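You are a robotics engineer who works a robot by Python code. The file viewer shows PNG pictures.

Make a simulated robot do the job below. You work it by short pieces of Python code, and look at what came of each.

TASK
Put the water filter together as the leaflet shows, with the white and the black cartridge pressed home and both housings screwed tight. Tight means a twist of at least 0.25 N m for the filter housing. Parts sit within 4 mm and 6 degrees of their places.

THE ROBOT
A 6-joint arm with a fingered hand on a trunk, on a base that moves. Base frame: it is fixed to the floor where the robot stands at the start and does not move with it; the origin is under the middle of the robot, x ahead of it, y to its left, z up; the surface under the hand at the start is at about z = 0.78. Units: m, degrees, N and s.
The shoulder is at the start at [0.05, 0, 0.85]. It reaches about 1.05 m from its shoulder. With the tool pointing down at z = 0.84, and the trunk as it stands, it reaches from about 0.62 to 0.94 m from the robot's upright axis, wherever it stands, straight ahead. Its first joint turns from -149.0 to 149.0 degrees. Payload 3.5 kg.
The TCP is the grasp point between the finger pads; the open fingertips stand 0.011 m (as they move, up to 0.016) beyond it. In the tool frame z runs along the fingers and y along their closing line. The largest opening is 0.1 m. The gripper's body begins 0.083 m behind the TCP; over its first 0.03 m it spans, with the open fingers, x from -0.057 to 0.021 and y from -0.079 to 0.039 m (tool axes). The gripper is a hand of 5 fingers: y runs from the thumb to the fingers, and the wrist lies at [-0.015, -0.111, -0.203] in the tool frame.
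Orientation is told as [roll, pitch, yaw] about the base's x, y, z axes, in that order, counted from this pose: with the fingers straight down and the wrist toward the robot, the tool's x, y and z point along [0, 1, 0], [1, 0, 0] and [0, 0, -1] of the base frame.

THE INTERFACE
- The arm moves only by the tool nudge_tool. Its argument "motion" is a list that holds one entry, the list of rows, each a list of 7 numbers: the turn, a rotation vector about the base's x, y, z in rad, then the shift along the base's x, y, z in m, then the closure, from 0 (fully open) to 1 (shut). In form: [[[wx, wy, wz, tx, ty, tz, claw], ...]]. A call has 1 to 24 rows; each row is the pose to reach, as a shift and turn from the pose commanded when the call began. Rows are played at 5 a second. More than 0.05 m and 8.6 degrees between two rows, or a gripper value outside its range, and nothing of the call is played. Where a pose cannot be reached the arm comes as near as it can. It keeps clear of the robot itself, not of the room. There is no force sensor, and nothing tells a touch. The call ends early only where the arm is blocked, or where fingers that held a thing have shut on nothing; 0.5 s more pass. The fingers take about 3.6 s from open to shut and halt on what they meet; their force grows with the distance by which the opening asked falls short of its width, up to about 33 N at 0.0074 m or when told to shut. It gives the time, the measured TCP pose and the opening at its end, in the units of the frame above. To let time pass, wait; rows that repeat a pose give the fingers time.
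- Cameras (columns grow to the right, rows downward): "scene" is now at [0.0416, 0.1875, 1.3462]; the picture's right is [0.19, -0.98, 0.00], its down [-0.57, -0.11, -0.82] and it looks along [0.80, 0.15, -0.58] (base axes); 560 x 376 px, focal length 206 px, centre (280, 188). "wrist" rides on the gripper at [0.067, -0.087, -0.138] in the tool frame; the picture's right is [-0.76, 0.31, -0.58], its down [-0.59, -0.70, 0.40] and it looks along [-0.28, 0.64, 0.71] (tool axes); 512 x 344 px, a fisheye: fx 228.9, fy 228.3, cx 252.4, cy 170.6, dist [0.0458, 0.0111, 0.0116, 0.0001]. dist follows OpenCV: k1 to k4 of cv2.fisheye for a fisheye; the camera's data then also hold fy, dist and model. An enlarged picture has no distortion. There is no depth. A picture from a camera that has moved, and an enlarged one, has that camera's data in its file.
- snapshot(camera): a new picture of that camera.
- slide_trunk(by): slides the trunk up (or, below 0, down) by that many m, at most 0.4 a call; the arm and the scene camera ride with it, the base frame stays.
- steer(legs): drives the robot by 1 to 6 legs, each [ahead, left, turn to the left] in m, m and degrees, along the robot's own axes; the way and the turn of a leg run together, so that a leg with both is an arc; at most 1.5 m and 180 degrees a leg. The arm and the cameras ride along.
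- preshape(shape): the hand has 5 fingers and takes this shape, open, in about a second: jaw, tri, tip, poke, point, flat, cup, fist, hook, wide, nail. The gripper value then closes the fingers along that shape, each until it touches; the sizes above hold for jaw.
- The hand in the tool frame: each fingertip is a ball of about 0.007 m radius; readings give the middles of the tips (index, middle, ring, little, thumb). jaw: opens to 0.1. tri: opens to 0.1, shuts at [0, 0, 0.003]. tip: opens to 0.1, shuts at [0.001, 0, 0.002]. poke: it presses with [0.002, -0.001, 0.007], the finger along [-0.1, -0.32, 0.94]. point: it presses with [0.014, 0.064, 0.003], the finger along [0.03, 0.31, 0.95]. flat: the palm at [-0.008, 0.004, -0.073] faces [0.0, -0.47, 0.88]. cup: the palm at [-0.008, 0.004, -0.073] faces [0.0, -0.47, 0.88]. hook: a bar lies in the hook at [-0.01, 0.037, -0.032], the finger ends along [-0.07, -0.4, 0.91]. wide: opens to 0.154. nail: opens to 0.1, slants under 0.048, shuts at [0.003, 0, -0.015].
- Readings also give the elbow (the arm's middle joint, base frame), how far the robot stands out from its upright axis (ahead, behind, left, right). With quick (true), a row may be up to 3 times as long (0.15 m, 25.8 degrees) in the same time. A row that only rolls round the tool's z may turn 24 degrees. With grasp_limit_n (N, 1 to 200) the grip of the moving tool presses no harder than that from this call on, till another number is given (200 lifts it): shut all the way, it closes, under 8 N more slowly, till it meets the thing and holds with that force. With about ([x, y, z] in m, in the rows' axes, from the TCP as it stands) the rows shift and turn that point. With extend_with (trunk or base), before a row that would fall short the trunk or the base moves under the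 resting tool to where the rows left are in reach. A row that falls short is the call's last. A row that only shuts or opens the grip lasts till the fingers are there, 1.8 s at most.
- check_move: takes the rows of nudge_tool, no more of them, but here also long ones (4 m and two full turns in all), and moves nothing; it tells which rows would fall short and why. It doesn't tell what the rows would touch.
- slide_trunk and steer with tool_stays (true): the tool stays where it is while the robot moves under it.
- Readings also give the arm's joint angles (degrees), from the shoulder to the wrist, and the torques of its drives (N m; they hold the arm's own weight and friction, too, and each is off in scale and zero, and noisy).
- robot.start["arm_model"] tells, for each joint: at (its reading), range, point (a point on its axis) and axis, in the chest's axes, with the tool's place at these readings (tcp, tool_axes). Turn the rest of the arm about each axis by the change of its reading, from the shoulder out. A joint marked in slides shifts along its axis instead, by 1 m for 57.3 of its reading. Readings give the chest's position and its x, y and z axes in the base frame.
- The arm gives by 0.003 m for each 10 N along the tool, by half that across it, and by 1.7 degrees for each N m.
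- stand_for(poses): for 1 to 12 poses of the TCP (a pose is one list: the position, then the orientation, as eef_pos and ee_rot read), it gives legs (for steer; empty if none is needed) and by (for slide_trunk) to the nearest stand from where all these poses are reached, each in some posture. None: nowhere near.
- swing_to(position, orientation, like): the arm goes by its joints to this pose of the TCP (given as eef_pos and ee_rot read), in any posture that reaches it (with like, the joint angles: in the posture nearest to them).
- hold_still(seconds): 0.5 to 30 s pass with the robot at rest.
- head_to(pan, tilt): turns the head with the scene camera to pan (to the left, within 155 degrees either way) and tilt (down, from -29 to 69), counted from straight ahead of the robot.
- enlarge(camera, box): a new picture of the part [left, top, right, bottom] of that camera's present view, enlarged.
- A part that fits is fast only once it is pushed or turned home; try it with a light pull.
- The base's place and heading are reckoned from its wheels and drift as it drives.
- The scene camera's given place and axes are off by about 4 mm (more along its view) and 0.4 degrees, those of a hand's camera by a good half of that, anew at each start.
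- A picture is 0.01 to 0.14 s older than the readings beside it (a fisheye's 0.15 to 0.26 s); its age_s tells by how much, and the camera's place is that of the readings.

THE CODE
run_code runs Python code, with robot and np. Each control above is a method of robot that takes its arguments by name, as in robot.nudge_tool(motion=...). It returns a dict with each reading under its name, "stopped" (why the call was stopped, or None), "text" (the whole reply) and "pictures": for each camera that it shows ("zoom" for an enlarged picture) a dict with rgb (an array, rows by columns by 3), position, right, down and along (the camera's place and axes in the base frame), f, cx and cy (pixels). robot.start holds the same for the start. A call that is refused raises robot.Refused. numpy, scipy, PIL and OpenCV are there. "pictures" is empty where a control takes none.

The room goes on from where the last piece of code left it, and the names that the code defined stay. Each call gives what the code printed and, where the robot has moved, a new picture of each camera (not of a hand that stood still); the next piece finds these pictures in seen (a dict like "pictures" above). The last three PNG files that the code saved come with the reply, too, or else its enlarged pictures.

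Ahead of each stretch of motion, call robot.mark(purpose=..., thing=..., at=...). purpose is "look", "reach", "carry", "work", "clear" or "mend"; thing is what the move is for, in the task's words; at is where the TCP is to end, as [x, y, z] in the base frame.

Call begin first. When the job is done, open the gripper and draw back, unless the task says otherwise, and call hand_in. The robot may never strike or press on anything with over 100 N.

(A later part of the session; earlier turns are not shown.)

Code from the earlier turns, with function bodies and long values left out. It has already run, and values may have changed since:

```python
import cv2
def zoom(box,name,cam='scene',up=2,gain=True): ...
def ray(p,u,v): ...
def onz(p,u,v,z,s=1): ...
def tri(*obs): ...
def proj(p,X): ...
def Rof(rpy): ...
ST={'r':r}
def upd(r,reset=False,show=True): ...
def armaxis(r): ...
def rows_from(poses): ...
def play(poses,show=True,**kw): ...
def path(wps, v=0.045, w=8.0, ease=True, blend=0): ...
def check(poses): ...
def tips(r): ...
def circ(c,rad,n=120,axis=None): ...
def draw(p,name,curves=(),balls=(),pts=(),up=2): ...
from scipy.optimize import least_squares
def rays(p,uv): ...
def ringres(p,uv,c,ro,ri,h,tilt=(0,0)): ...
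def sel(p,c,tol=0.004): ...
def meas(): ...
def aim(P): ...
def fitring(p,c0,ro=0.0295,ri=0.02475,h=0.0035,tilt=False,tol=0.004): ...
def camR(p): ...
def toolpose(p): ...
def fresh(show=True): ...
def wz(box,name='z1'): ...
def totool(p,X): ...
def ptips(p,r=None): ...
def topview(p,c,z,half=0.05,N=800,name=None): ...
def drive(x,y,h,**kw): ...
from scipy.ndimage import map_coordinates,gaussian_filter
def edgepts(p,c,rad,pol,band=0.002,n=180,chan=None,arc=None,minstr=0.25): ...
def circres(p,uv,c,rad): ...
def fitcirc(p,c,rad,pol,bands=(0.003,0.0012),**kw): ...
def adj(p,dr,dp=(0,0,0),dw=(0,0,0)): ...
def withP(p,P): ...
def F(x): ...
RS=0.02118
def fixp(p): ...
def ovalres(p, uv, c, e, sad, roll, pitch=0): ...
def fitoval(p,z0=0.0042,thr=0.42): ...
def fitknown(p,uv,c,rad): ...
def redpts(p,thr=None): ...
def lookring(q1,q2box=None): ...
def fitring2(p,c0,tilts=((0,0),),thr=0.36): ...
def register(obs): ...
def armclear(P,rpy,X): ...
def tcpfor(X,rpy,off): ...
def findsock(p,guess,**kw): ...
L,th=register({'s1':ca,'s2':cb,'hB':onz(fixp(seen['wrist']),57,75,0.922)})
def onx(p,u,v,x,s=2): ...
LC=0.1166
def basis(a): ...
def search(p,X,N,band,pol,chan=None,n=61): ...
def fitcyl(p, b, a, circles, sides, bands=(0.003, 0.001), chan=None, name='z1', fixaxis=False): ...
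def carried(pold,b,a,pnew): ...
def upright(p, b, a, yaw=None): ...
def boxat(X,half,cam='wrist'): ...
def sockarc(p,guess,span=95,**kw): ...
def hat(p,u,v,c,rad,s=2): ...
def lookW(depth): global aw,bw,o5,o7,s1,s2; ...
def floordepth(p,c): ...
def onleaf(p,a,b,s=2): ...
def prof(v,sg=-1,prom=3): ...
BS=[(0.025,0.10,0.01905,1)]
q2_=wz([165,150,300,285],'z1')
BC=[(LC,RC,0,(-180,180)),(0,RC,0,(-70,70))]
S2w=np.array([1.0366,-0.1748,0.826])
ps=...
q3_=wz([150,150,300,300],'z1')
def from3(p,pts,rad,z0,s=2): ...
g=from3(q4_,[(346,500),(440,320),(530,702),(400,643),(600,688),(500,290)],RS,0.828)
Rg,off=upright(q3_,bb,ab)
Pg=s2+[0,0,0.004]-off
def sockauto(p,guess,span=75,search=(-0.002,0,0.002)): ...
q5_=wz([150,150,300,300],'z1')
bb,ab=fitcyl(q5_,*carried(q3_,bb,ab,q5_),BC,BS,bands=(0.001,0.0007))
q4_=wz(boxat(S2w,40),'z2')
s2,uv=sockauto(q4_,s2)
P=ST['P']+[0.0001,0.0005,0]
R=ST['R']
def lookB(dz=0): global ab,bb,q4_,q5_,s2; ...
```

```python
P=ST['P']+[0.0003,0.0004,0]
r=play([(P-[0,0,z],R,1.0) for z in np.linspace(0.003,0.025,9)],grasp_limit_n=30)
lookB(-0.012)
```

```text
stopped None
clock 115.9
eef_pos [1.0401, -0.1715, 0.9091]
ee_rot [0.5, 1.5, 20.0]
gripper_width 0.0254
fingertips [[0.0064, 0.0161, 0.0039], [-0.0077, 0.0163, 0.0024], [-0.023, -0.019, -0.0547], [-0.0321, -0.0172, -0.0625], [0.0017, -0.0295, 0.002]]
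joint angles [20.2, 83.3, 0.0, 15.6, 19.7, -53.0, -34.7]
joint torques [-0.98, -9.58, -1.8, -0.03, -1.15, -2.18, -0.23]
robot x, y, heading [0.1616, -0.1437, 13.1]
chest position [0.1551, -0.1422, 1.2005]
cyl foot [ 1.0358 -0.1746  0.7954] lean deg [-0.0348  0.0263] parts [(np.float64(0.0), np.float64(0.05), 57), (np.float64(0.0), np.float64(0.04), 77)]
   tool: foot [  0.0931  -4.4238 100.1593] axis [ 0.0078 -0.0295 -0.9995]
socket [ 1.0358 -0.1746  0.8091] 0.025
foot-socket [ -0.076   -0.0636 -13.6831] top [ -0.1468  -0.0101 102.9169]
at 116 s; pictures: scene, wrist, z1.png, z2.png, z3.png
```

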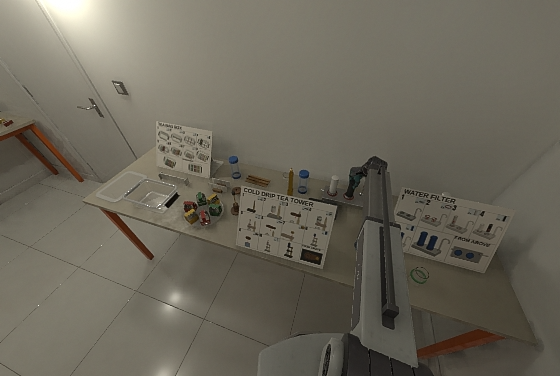

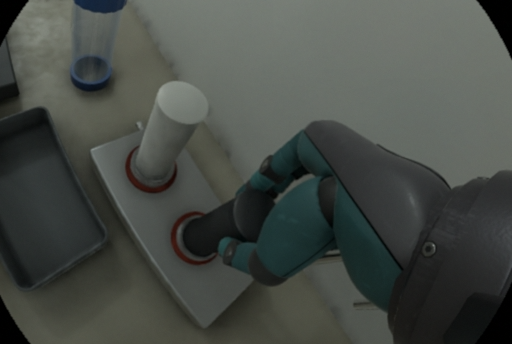

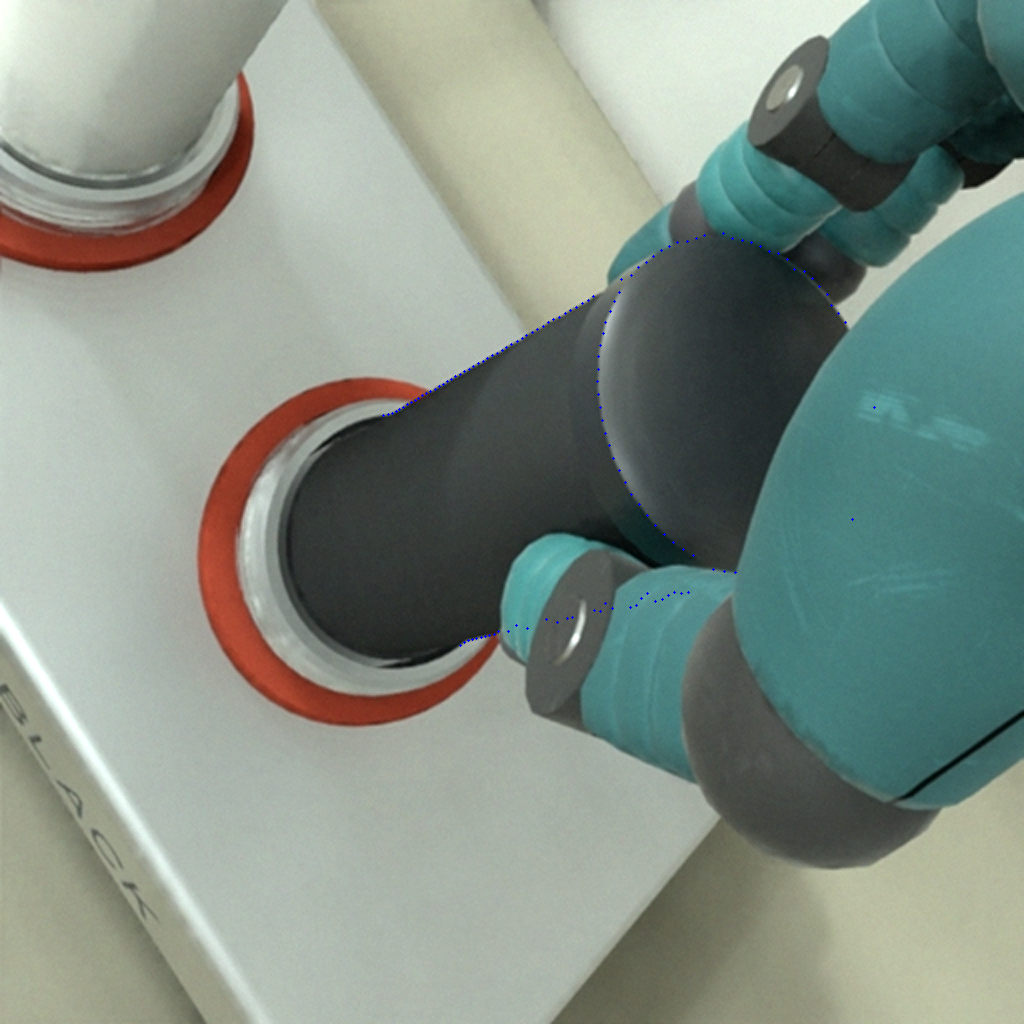

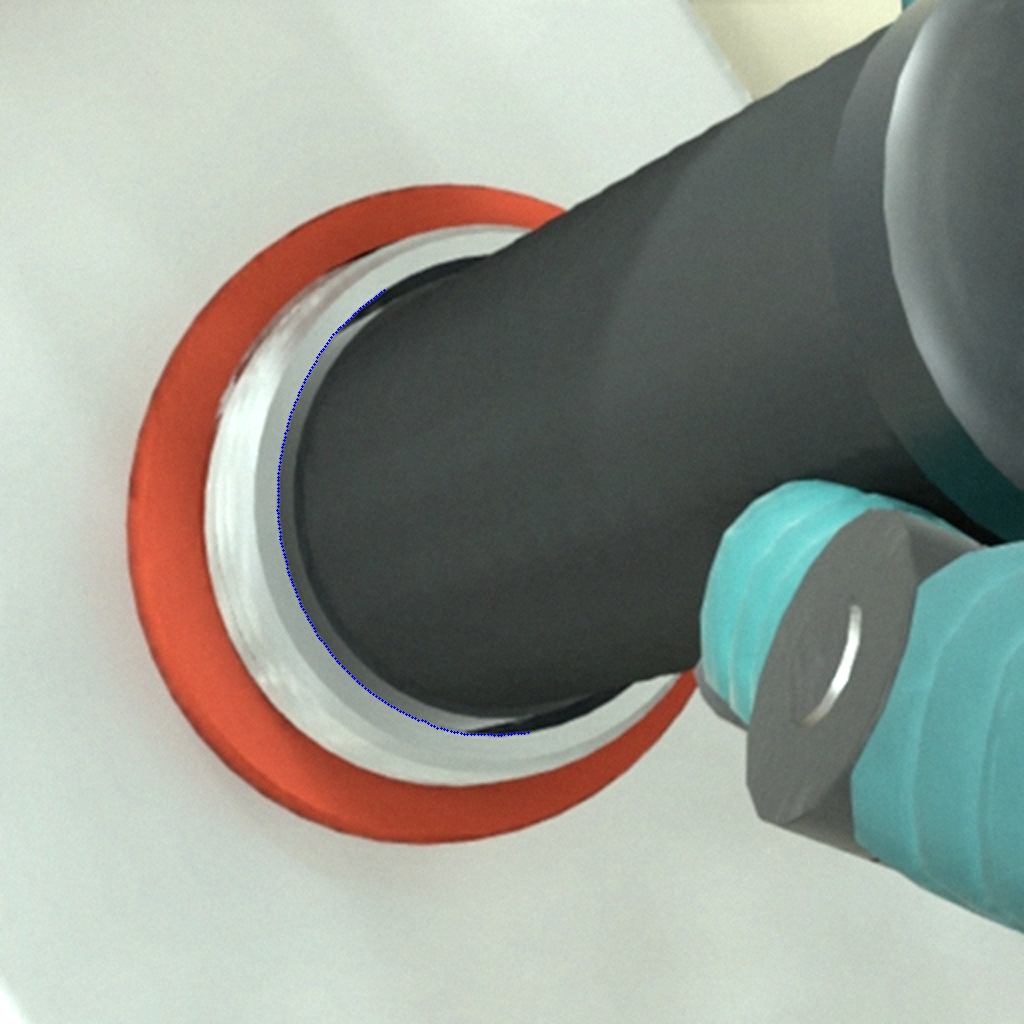

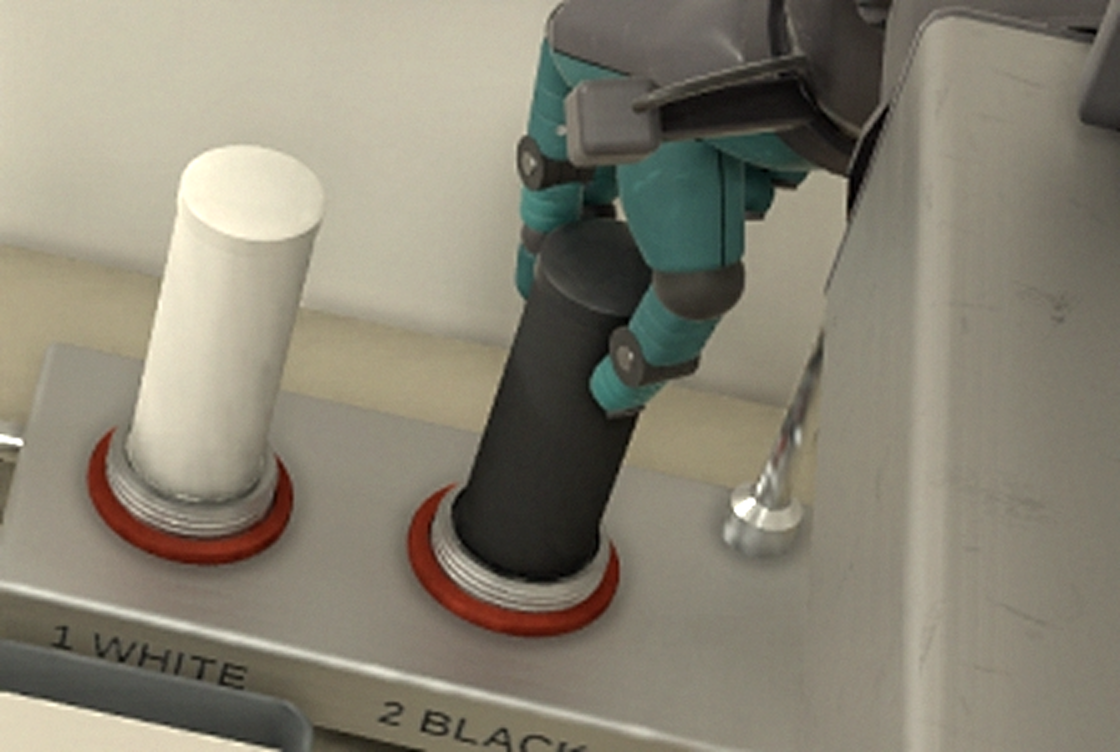

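```python
P=ST['P'].copy()
r=play([(P+[0,0,z],R,1.0) for z in (0.005,0.011,0.016,0.020,0.023)],grasp_limit_n=20)
lookB(0.02)
```

```text
stopped None
clock 117.3
eef_pos [1.0396, -0.1715, 0.9119]
ee_rot [0.5, 1.8, 20.1]
gripper_width 0.0253
fingertips [[0.0087, 0.0169, 0.0037], [-0.0087, 0.0161, 0.0017], [-0.023, -0.019, -0.0547], [-0.0321, -0.0172, -0.0625], [0.001, -0.0291, 0.0031]]
joint angles [20.2, 83.8, 0.0, 15.4, 19.7, -53.6, -34.7]
joint torques [-0.96, 29.49, -1.95, -5.08, 1.26, 1.41, 0.19]
robot x, y, heading [0.1616, -0.1437, 13.1]
chest position [0.1608, -0.1429, 1.1999]
cyl foot [ 1.0309 -0.1742  0.8204] lean deg [0.9607 0.5413] parts [(np.float64(-0.01), np.float64(0.1), 54), (np.float64(-0.0), np.float64(0.05), 69)]
   tool: foot [ 2.064  -8.716  98.2976] axis [ 0.0117 -0.0113 -0.9999]
socket [ 1.0339 -0.1765  0.8275] 0.204
foot-socket [-2.928   2.3723 -7.0408] top [ -0.9729   3.474  109.5376]
at 117 s; pictures: scene, wrist, z1.png, z2.png, z3.png
```

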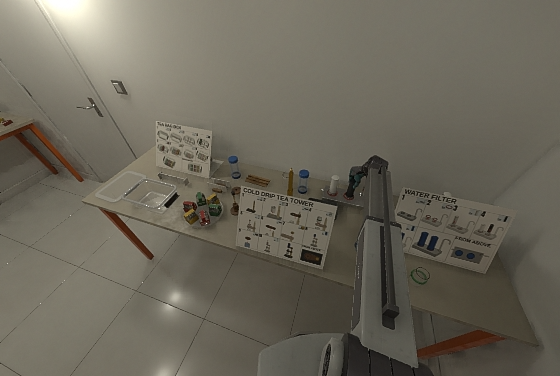

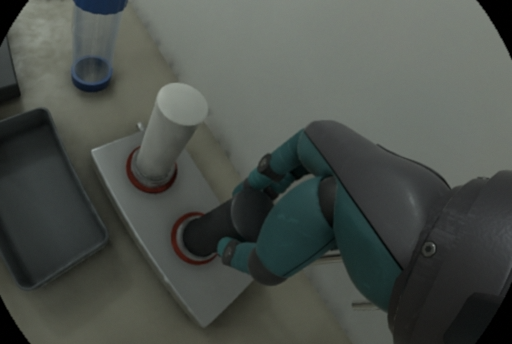

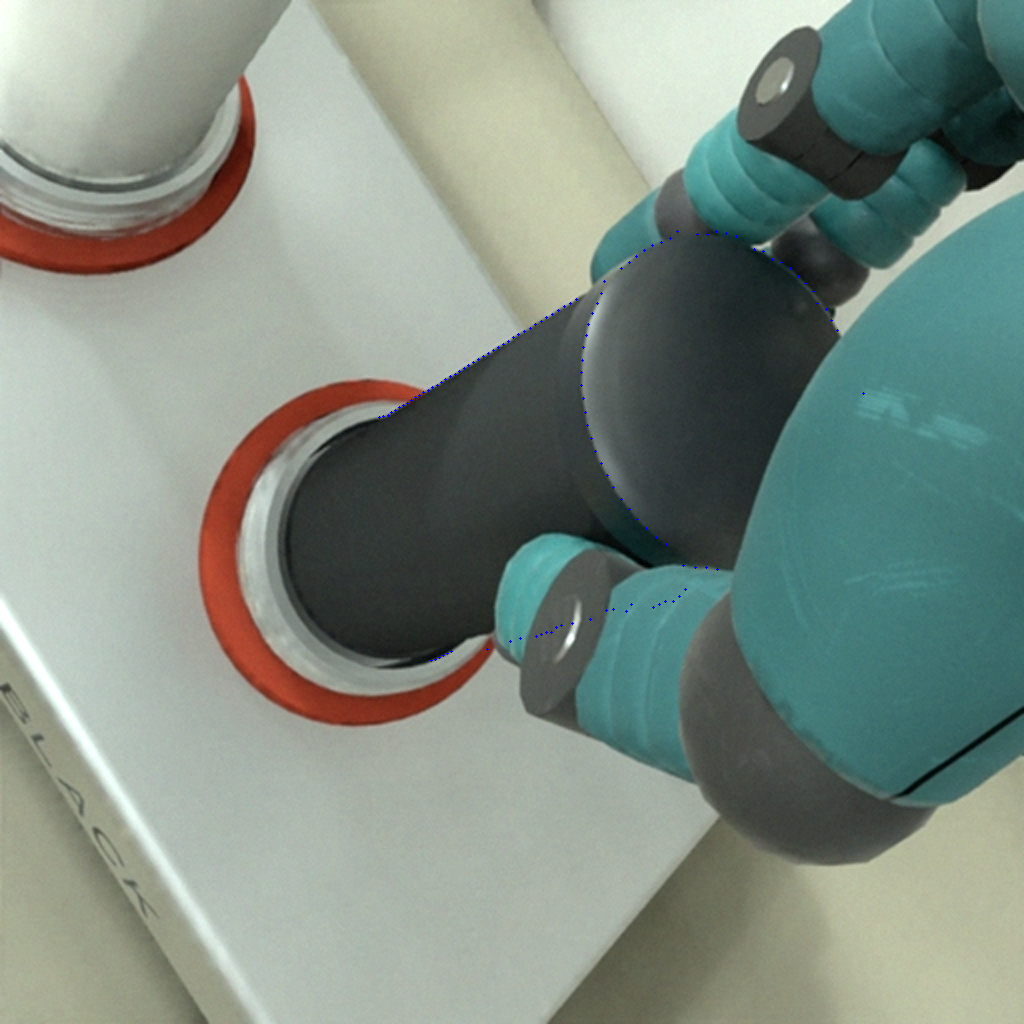

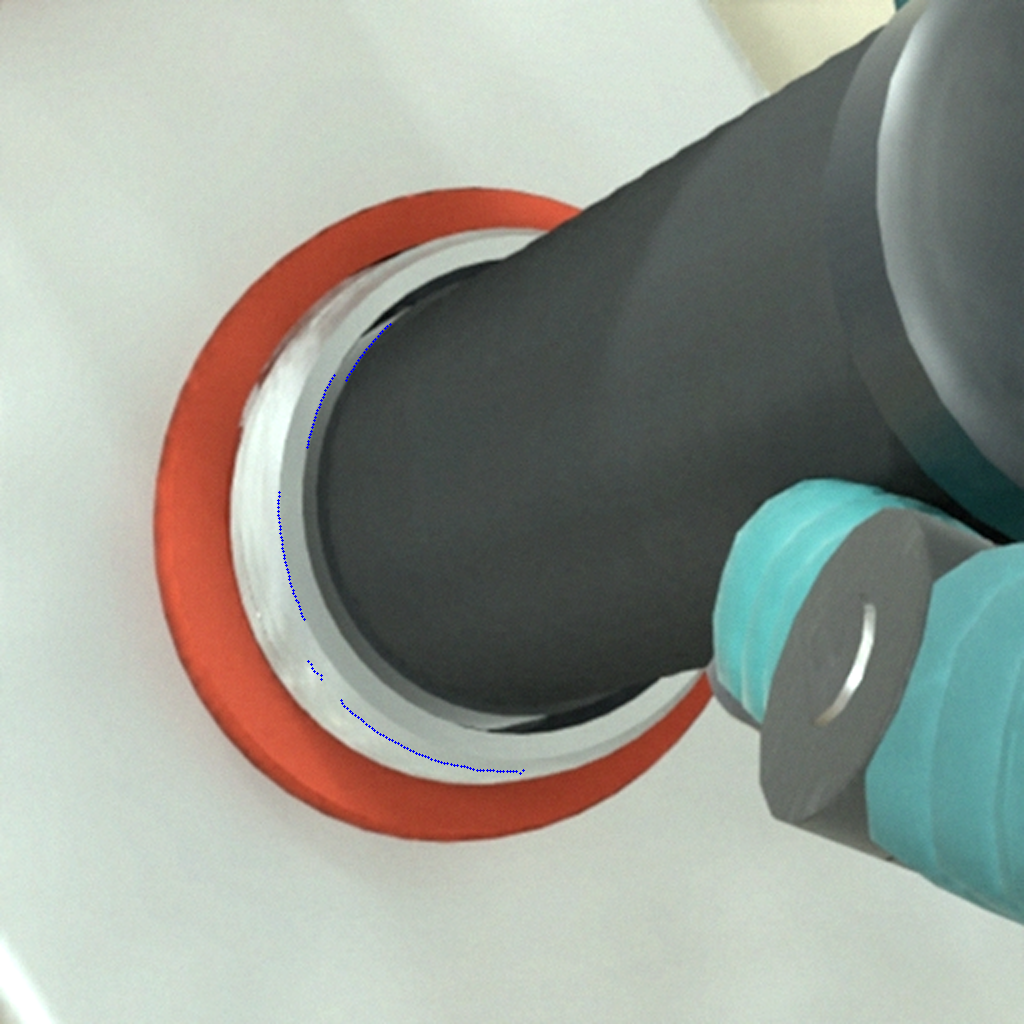

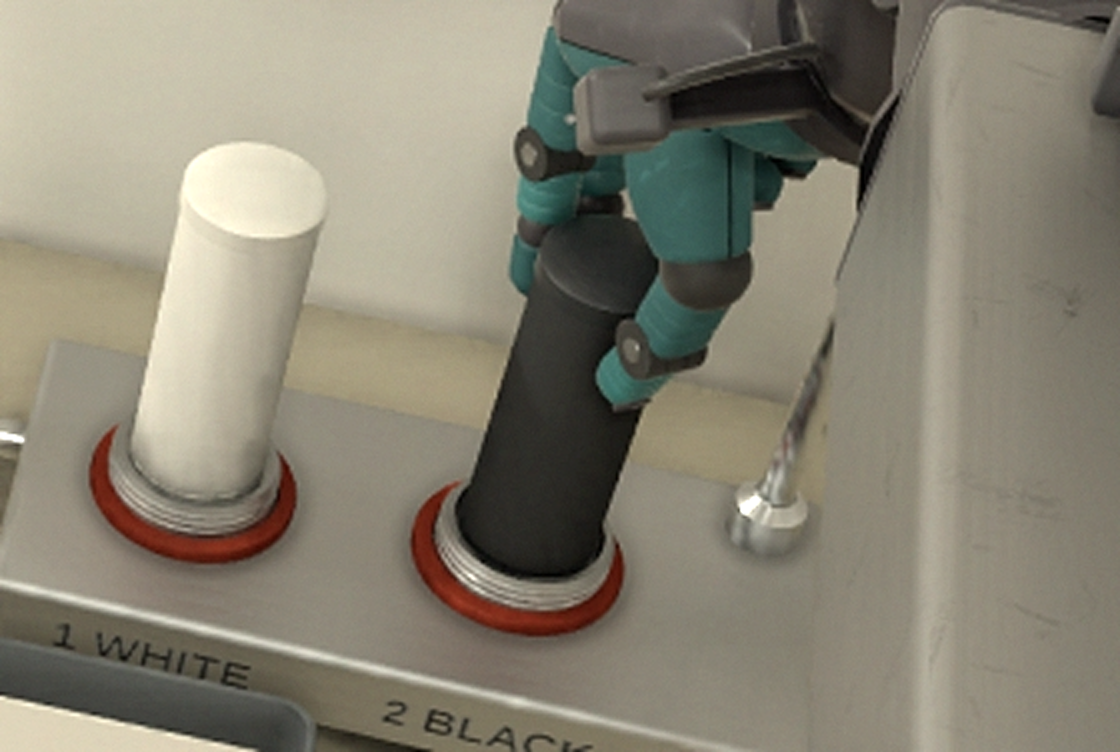

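```python
LOG=[]
_upd=upd
def upd(r,reset=False,show=True):
    LOG.append({k:r.get(k) for k in ['clock','eef_pos','ee_rot','gripper_width','fingertips','joint angles','joint torques']});return _upd(r,reset,show)
robot.mark(purpose="clear", thing="black cartridge", at=[1.04,-0.172,0.98])
P=ST['P']+[0.001,0,-0.004];R=ST['R']
r=play([(P,R,1.0),(P,R,0.42)]+[(P+d,R,g) for d,g in (([0,0,0.008],0.4),([0,0,0.025],0.35),([0,0.003,0.05],0.3),([0,0.012,0.075],0.25))],show=False)
HB=np.array([1.056,0.0995,0.924]);RH_=[0,0,45]
robot.mark(purpose="reach", thing="first filter housing", at=list(HB-[0,0,0.005]))
ps=path([([1.045,-0.10,1.0],[0,0,30],0.2),([1.052,0.06,0.995],RH_,0.18),(HB+[0,0,0.055],None,None)],v=0.04,blend=1)
check(ps);print(armclear(HB,RH_,L['tower']))
r=play(ps)
t1=wz([130,150,280,300],'z1')
t2=zoom(boxat(HB,34,'scene'),'z2')
```

```text
every row is in reach
fingertips at the last pose, as now bent (base frame): [[1.078, 0.138, 0.973], [1.091, 0.126, 0.972], [1.058, 0.072, 1.017], [1.066, 0.066, 1.025], [1.021, 0.068, 0.974]]
(np.float64(0.16656739660570846), np.float64(0.7956181662479663))
stopped None
clock 122.0
eef_pos [1.0516, 0.1019, 0.9751]
ee_rot [0.1, 0.5, 45.1]
gripper_width 0.0816
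fingertips [[0.0089, 0.0484, 0.0022], [-0.0087, 0.0474, 0.0038], [-0.0241, -0.0164, -0.0413], [-0.0329, -0.0156, -0.0492], [0.0004, -0.0494, 0.0035]]
joint angles [2.6, 88.5, 0.0, 17.8, 23.2, -59.4, -41.4]
joint torques [0.02, 21.88, -1.94, -2.06, 0.66, 0.84, 0.09]
robot x, y, heading [0.1616, -0.1437, 13.1]
chest position [0.1594, -0.1416, 1.1997]
at 122 s; pictures: scene, wrist, z1.png, z2.png
```

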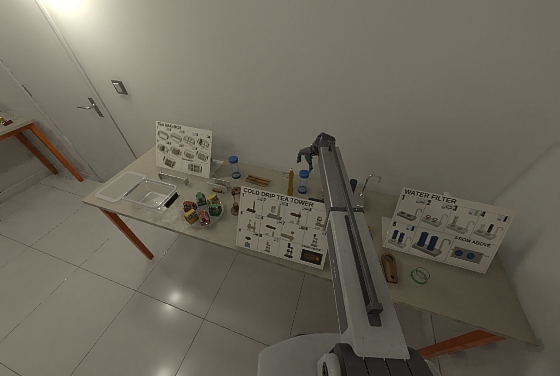

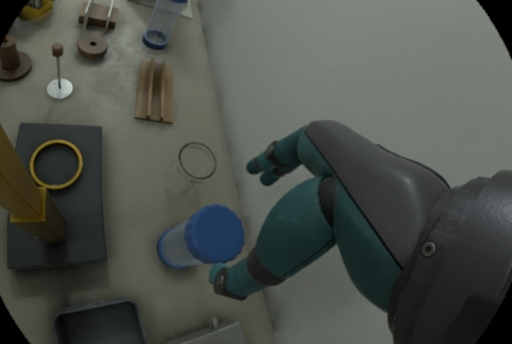

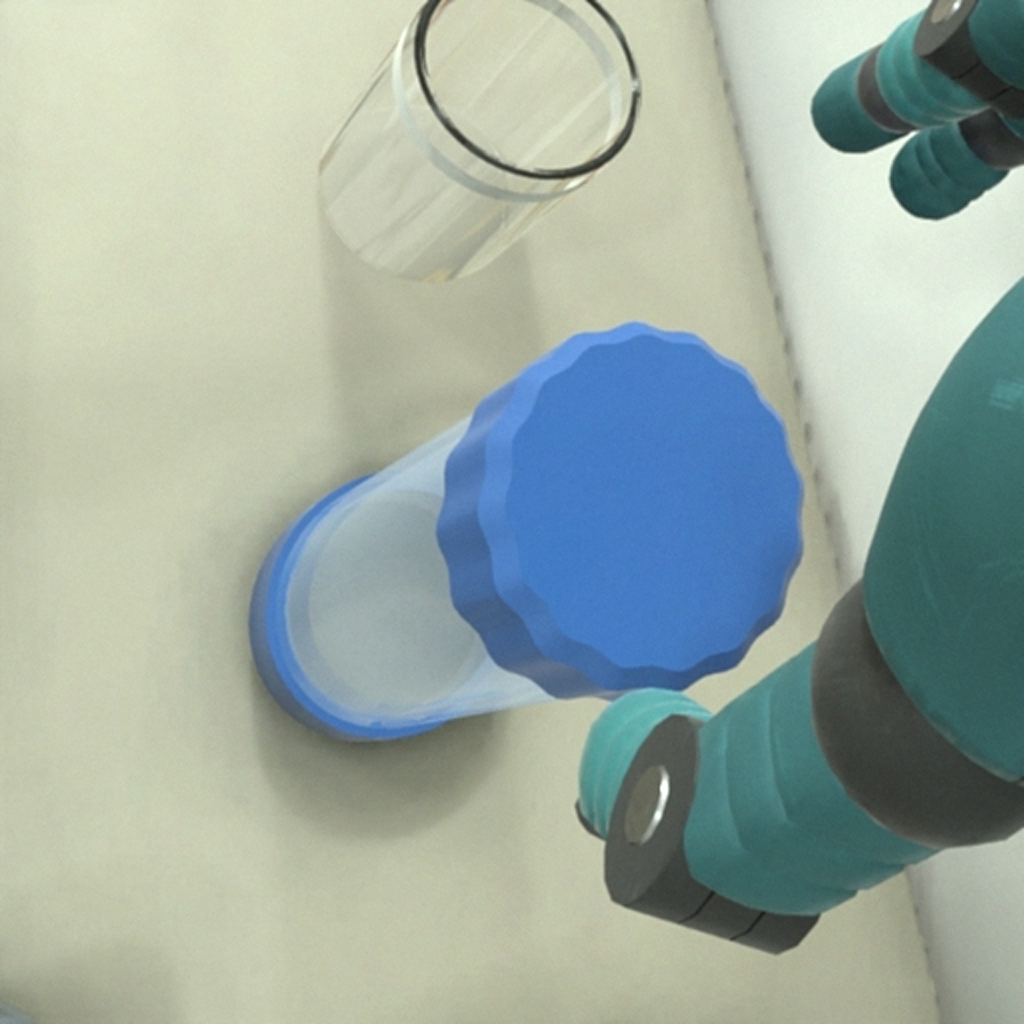

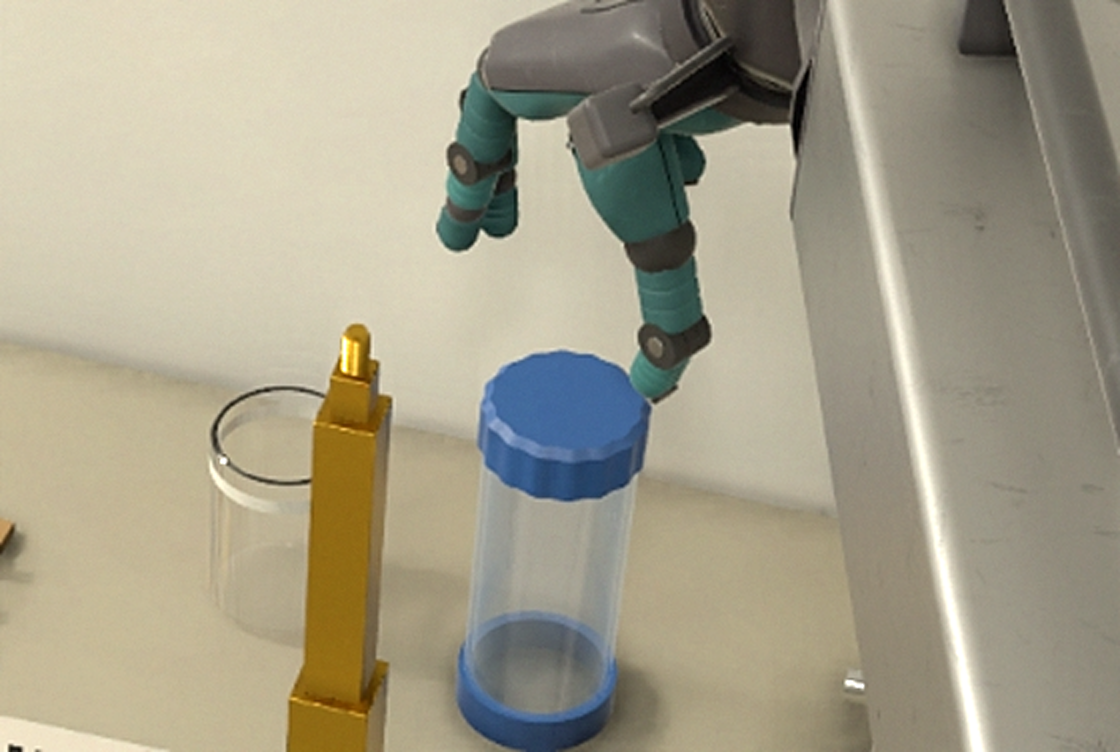

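```python
t3=wz([145,190,255,285],'z1')
blue=lambda a:a[...,2]-a[...,0]
az=np.degrees(np.arctan2(*(t3['position']-HB)[[1,0]]))
g=from3(t1,[(249,620),(300,520),(370,741),(290,712),(420,733)],0.029,0.783);print(g)
g=onz(t3,*proj(t3,g)[0],0.783)
kb=fitcirc(t3,g,0.029,-1,bands=(0.002,0.001),arc=(az-75,az+75),chan=blue)
ct=onz(t1,651,505,0.924,2)
kt=fitcirc(t3,ct,0.0275,0,bands=(0.0012,0.001),chan=lambda a:a[...,0])
o=t3['position'];d=kt[0]-o;tt=((kb[0]-o)[:2]@d[:2])/(d[:2]@d[:2]);print('top',o+tt*d,'r',kt[1]*tt)
Hb=kb[0];RHB=kb[1];LH=(o+tt*d)[2]-Hb[2];RHT=kt[1]*tt
print('cap edge',hat(t1,478,505,Hb,0.0305),hat(t1,437,530,Hb,0.0305),'collar top',hat(t1,270,600,Hb,RHB))
draw(t3,'z1',pts=np.r_[kb[2],kt[2]],curves=[circ(Hb+[0,0,LH-0.003],0.0305,60),circ(Hb+[0,0,LH-0.024],0.0305,60),circ(Hb+[0,0,0.014],RHB,60),circ(Hb,0.0245,60)])
topview(t3,Hb,Hb[2]+LH-0.003,name='z2');
```

```text
[1.0555 0.0928 0.7877]
circle [1.0557 0.0934 0.783 ] r 0.02876 res 0.054 n 163
circle [1.056  0.0928 0.924 ] r 0.02842 res 0.315 n 132
top [1.0558 0.0928 0.9244] r 0.02836363143294
cap edge 0.14563115041661412 0.12830402360768933 collar top 0.018539483502538534
at 122 s; pictures: z1.png, z2.png
```

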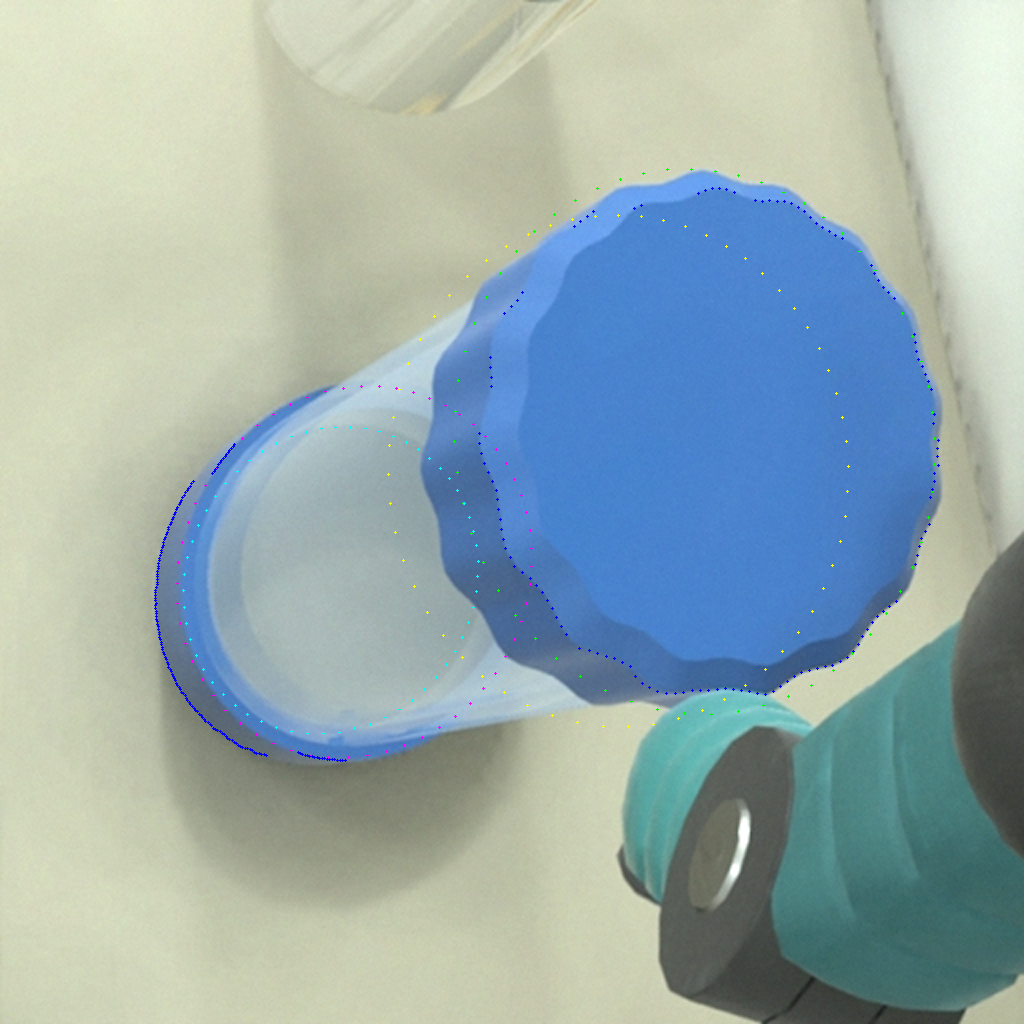

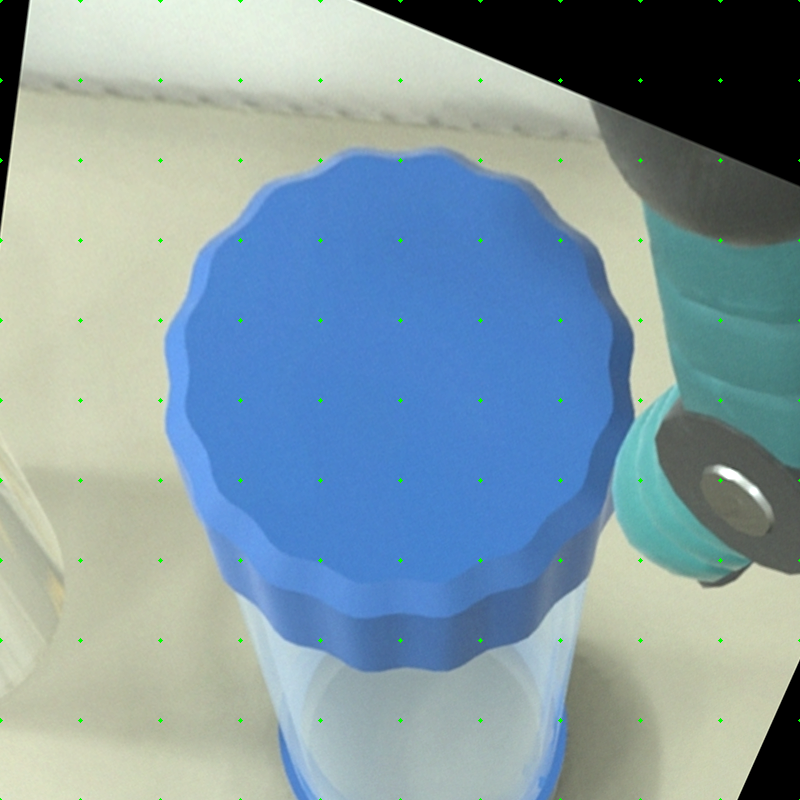

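```python
HD=dict(top=[0.1455,0.0259],edge=[0.142,0.0286],low=[0.125,0.0286],foot=[0.0,0.02876],tube=[0,0.0262]);AMP=0.00045
def frameH(a):
    a=a/np.linalg.norm(a);e1=np.array([1.,0,0])-a*a[0];e1/=np.linalg.norm(e1);return e1,np.cross(a,e1),a
def searchc(p,X,N,band,n=41):
    if 'sm' not in p:
        f=p['rgb'].astype(float);p['sm']=[gaussian_filter(f[...,c],0.7) for c in range(3)]
        g,b_,r_=p['sm'][1],p['sm'][2],p['sm'][0];p['teal']=cv2.dilate((((g-r_)/(g+4)>0.25)&(b_<1.15*g)).astype(np.uint8),np.ones((3,3),np.uint8))
    out=[];st=[]
    for x,nn in zip(X,N):
        q=proj(p,x+np.outer(np.linspace(-band,band,n),nn));H,W=p['teal'].shape
        if (q<1).any() or (q[:,0]>W-1).any() or (q[:,1]>H-1).any() or p['teal'][int(q[0,1]),int(q[0,0])]: continue
        d=np.sqrt(sum(np.gradient(map_coordinates(c,[q[:,1]-0.5,q[:,0]-0.5],order=3,prefilter=False))**2 for c in p['sm']));i=np.argmax(d)
        if 1<i<n-2: out.append(q[i]);st.append(d[i])
    if not out: return np.zeros((0,2))
    out=np.array(out);st=np.array(st);return out[st>0.2*np.median(st)]
def fith(p,b,a,phi=None,use=('top','edge','low','foot','tube'),bands=(0.0012,0.0007,0.0005),fixaxis=False,calib=False,name='z1'):
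    b=np.array(b,float);a=np.array(a,float);o=p['position'];ARC=dict(top=(-120,120),edge=(-180,180),low=(-65,65),foot=(-68,68))
    for band in bands:
        e1,e2,a=frameH(a);az=np.arctan2((o-b)@e2,(o-b)@e1);dist=np.hypot((o-b)@e1,(o-b)@e2);U={}
        for k in use:
            h,rad=HD[k]
            if k=='tube':
                t=az+np.repeat([1,-1],40)*np.arccos(rad/dist);hs=np.tile(np.linspace(0.035,0.10,40),2);rr=np.full(80,rad)
            else:
                t=az+np.radians(np.linspace(*ARC[k],140));hs=np.full(140,h);rr=rad+(AMP*np.cos(16*(t-phi)) if (k!='foot' and phi is not None) else 0*t)
            N=np.outer(np.cos(t),e1)+np.outer(np.sin(t),e2);U[k]=searchc(p,b+np.outer(hs,a)+N*rr[:,None],N,band)
        def F(x):
            f1,f2,aa=frameH(a+(0 if fixaxis else np.r_[x[3:5],0]));bb=np.r_[x[:2],b[2]] if calib else x[:3];res={}
            for i,k in enumerate(use):
                h,rad=HD[k];d=rays(p,U[k]) if len(U[k]) else np.zeros((0,3))
                if calib: rad+=x[6+2*i];h+=x[7+2*i]*(k not in('foot','tube'))
                if k=='tube':
                    n_=np.cross(d,aa);n_/=np.linalg.norm(n_,axis=1)[:,None];res[k]=abs(n_@(bb-o))-rad
                else:
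                    c=bb+aa*h;X=o+d*(((c-o)@aa)/(d@aa))[:,None]-c;res[k]=np.linalg.norm(X,axis=1)-rad-(AMP*np.cos(16*(np.arctan2(X@f2,X@f1)-x[5])) if k!='foot' else 0)
            F.parts=res;return 1000*np.concatenate(list(res.values()))
        ex=np.zeros(2*len(use) if calib else 0)
        if phi is None: phi=min(np.radians(np.arange(0,22.5,1.5)),key=lambda f:np.log1p((F(np.r_[b,0,0,f,ex])/0.6)**2).sum())
        x0=np.r_[b,0,0,phi,ex]
        for fs in (0.4,0.1):
            s=least_squares(F,x0,loss='cauchy',f_scale=fs,x_scale=[0.001]*3+[0.01]*3+[0.001]*len(ex));x0=s.x
        F(s.x);b=np.r_[s.x[:2],b[2]] if calib else s.x[:3];a=a+(0 if fixaxis else np.r_[s.x[3:5],0]);a/=np.linalg.norm(a);phi=s.x[5]
        if calib:
            for i,k in enumerate(use): HD[k][1]+=s.x[6+2*i];HD[k][0]+=s.x[7+2*i]*(k not in('foot','tube'))
    fith.err=np.mean(np.minimum(abs(s.fun),0.3))
    print('housing foot',b,'lean',np.degrees(a[:2]),'phi %.1f'%(np.degrees(phi)%22.5),'err %.3f'%fith.err,{k:(float(round(np.median(abs(q))*1000,2)) if len(q) else None,len(q)) for k,q in F.parts.items()})
    if 'Rt' in p: print('   tool: foot',totool(p,b)*1000,'grip level',totool(p,b+a*0.135)*1000)
    if name: draw(p,name,pts=np.concatenate(list(U.values())))
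    return b,a,phi
hb,ha,phi=fith(t3,[1.0557,0.093,0.783],[0,0,1],fixaxis=True,calib=True,bands=(0.001,0.0008,0.0006,0.0005),name='z2');print(HD)
PINCH=np.array([0.0005,-0.003,0.004])
P=tcpfor(hb+[0,0,0.135-0.002],RH_,PINCH)
r=play(path([(P+[0,0,0.03],RH_,None),(P+[0,0,0.001],None,0.24)],v=0.02))
t4=wz([150,150,300,300],'z1');hb,ha,phi=fith(t4,hb-[0,0,0.002],[0,0,1],phi,fixaxis=True,bands=(0.002,0.0012,0.0007,0.0005))
```

```text
housing foot [1.0561 0.0933 0.783 ] lean [0. 0.] phi 11.8 err 0.043 {'top': (0.03, 137), 'edge': (0.05, 123), 'low': (0.04, 140), 'foot': (0.03, 129), 'tube': (0.03, 78)}
   tool: foot [ -4.5348  -2.2321 196.0324] grip level [-4.4791 -3.6502 61.0399]
{'top': [np.float64(0.14454162417836444), np.float64(0.02589795697772647)], 'edge': [np.float64(0.14154844565247912), np.float64(0.0289005973529304)], 'low': [np.float64(0.12355884415289714), np.float64(0.02882618285137111)], 'foot': [np.float64(0.0), np.float64(0.02915855799883306)], 'tube': [np.float64(0.0), np.float64(0.027315190072346167)]}
stopped None
clock 123.3
eef_pos [1.0565, 0.0967, 0.919]
ee_rot [0.1, 0.5, 45.1]
gripper_width 0.0765
fingertips [[0.0089, 0.0452, 0.0028], [-0.0089, 0.0451, 0.0037], [-0.0241, -0.0164, -0.0413], [-0.0343, -0.0155, -0.0484], [0.0002, -0.0462, 0.0028]]
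joint angles [3.0, 84.4, 0.0, 18.1, 24.5, -55.8, -43.7]
joint torques [-0.36, 22.88, -2.03, -4.34, 0.53, 0.71, 0.2]
robot x, y, heading [0.1616, -0.1437, 13.1]
chest position [0.16, -0.1415, 1.199]
housing foot [1.0547 0.0935 0.7814] lean [0. 0.] phi 11.6 err 0.082 {'top': (0.05, 104), 'edge': (0.1, 91), 'low': (0.05, 140), 'foot': (0.1, 136), 'tube': (0.04, 74)}
   tool: foot [  1.3169  -2.4557 139.6186] grip level [ 1.6771 -3.8429  4.6263]
at 123 s; pictures: scene, wrist, z2.png, z1.png
```

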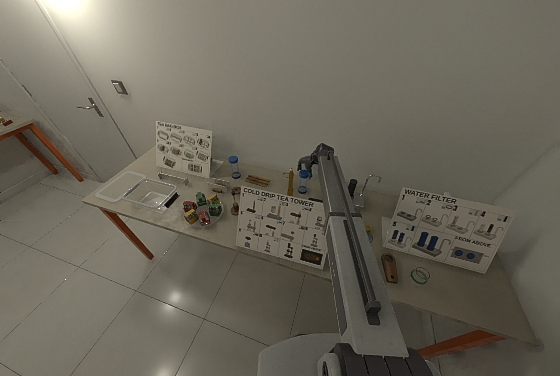

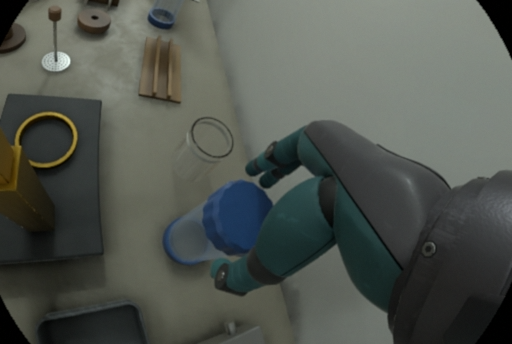

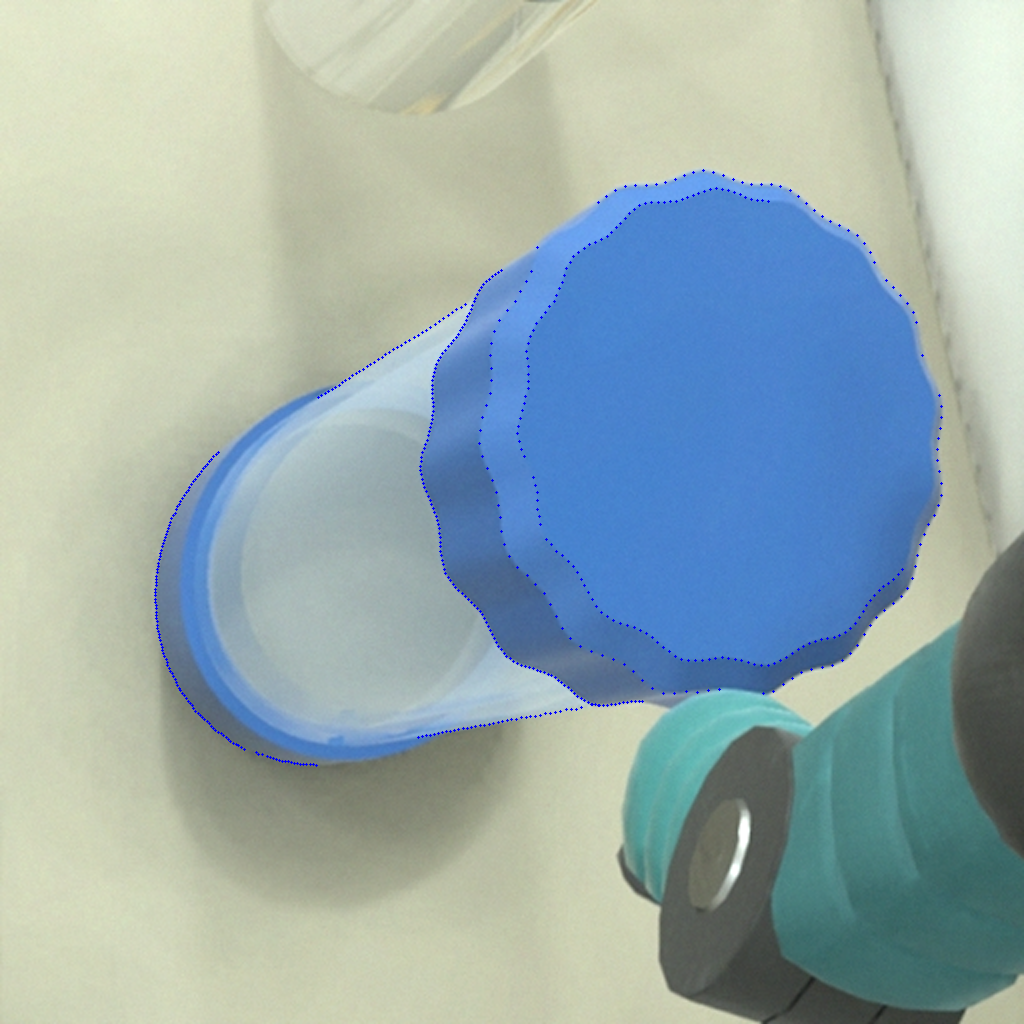

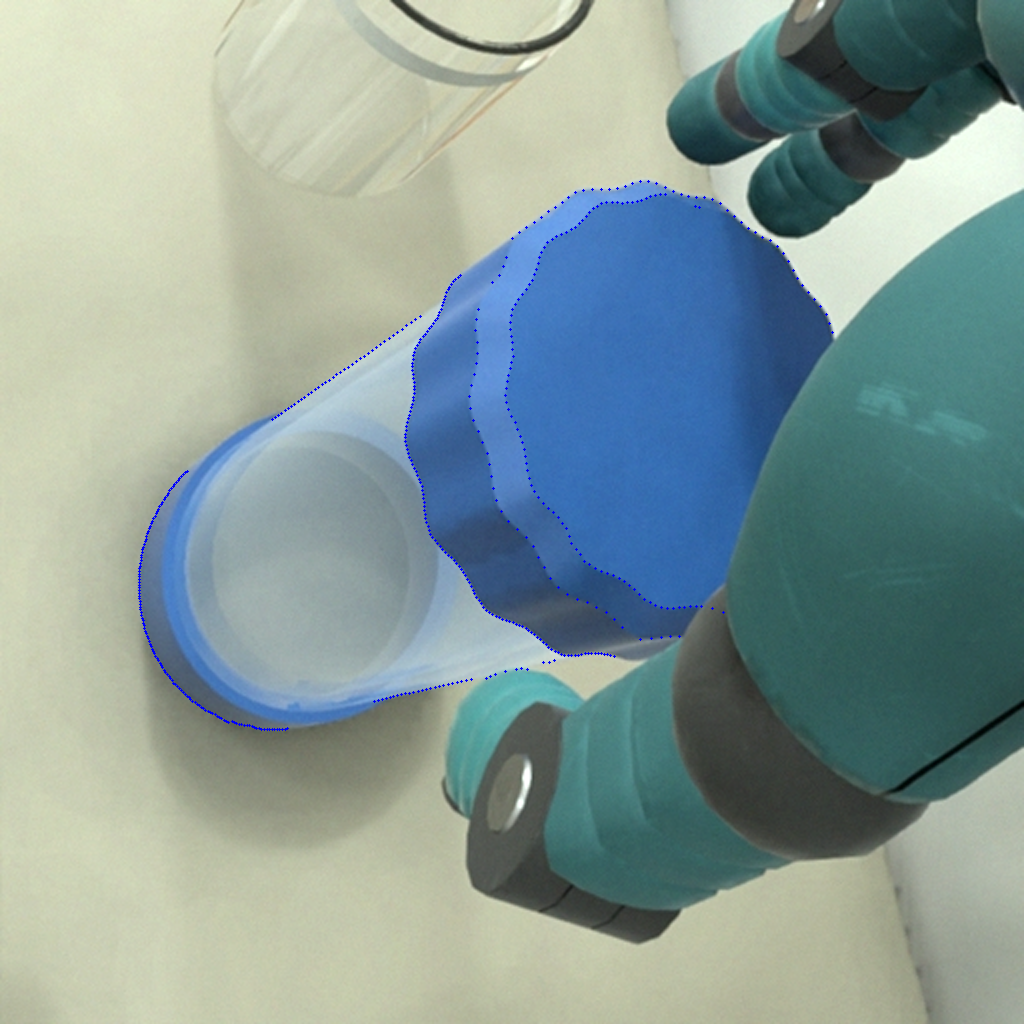

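```python
P=tcpfor(hb+[0,0,0.1345],RH_,PINCH);R=ST['R']
r=play([(P,R,0.3),(P,R,1.0),(P,R,1.0)],grasp_limit_n=16)
t5=wz([150,150,300,300],'z2');hb,ha,phi=fith(t5,hb,[0,0,1],phi,bands=(0.002,0.0012,0.0007,0.0005),name='z2')
robot.mark(purpose="carry", thing="first filter housing", at=[S2w[0],S2w[1],0.96])
if 0.04<r['gripper_width']<0.062:
    r=play([(P+[0,0,z],R,1.0) for z in (0.005,0.018,0.045,0.08,0.12,0.15)])
    t6=wz([150,150,300,300],'z1');hb,ha,phi=fith(t6,*carried(t5,hb,ha,t6),phi,bands=(0.002,0.0012,0.0007,0.0005))
```

```text
stopped None
clock 125.4
eef_pos [1.055, 0.097, 0.9188]
ee_rot [0.1, 0.5, 45.1]
gripper_width 0.0503
fingertips [[0.0088, 0.032, 0.0042], [-0.01, 0.0309, 0.0041], [-0.023, -0.0186, -0.0481], [-0.0309, -0.0182, -0.0566], [-0.0001, -0.0349, 0.0029]]
joint angles [3.0, 84.4, 0.0, 18.1, 24.5, -55.8, -43.7]
joint torques [-0.3, 22.33, -2.05, -3.94, 0.56, 0.66, 0.13]
robot x, y, heading [0.1616, -0.1437, 13.1]
chest position [0.1599, -0.1415, 1.199]
housing foot [1.0541 0.0936 0.7816] lean [-0.016  -0.2301] phi 11.9 err 0.048 {'top': (0.03, 105), 'edge': (0.07, 71), 'low': (0.04, 99), 'foot': (0.03, 136), 'tube': (0.02, 66)}
   tool: foot [  0.5043  -1.9138 138.3764] grip level [ 0.6289 -3.7303  3.3887]
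stopped None
clock 127.2
eef_pos [1.0525, 0.0987, 1.0675]
ee_rot [0.1, 0.5, 45.1]
gripper_width 0.0504
fingertips [[0.0088, 0.032, 0.0042], [-0.0093, 0.0316, 0.0039], [-0.0236, -0.0188, -0.0551], [-0.033, -0.0166, -0.0636], [-0.0001, -0.0349, 0.0029]]
joint angles [2.8, 95.2, 0.0, 17.9, 22.0, -65.6, -38.7]
joint torques [-0.16, 22.87, -1.86, 2.0, 0.69, 0.85, 0.1]
robot x, y, heading [0.1616, -0.1437, 13.1]
chest position [0.1601, -0.1415, 1.199]
housing foot [1.0541 0.0946 0.9313] lean [-0.0289 -0.5615] phi 11.8 err 0.058 {'top': (0.02, 101), 'edge': (0.07, 71), 'low': (0.04, 100), 'foot': (0.02, 140), 'tube': (0.14, 62)}
   tool: foot [  1.2975  -1.4693 138.6696] grip level [ 0.8016 -3.5884  3.6872]
at 127 s; pictures: scene, wrist, z2.png, z1.png
```

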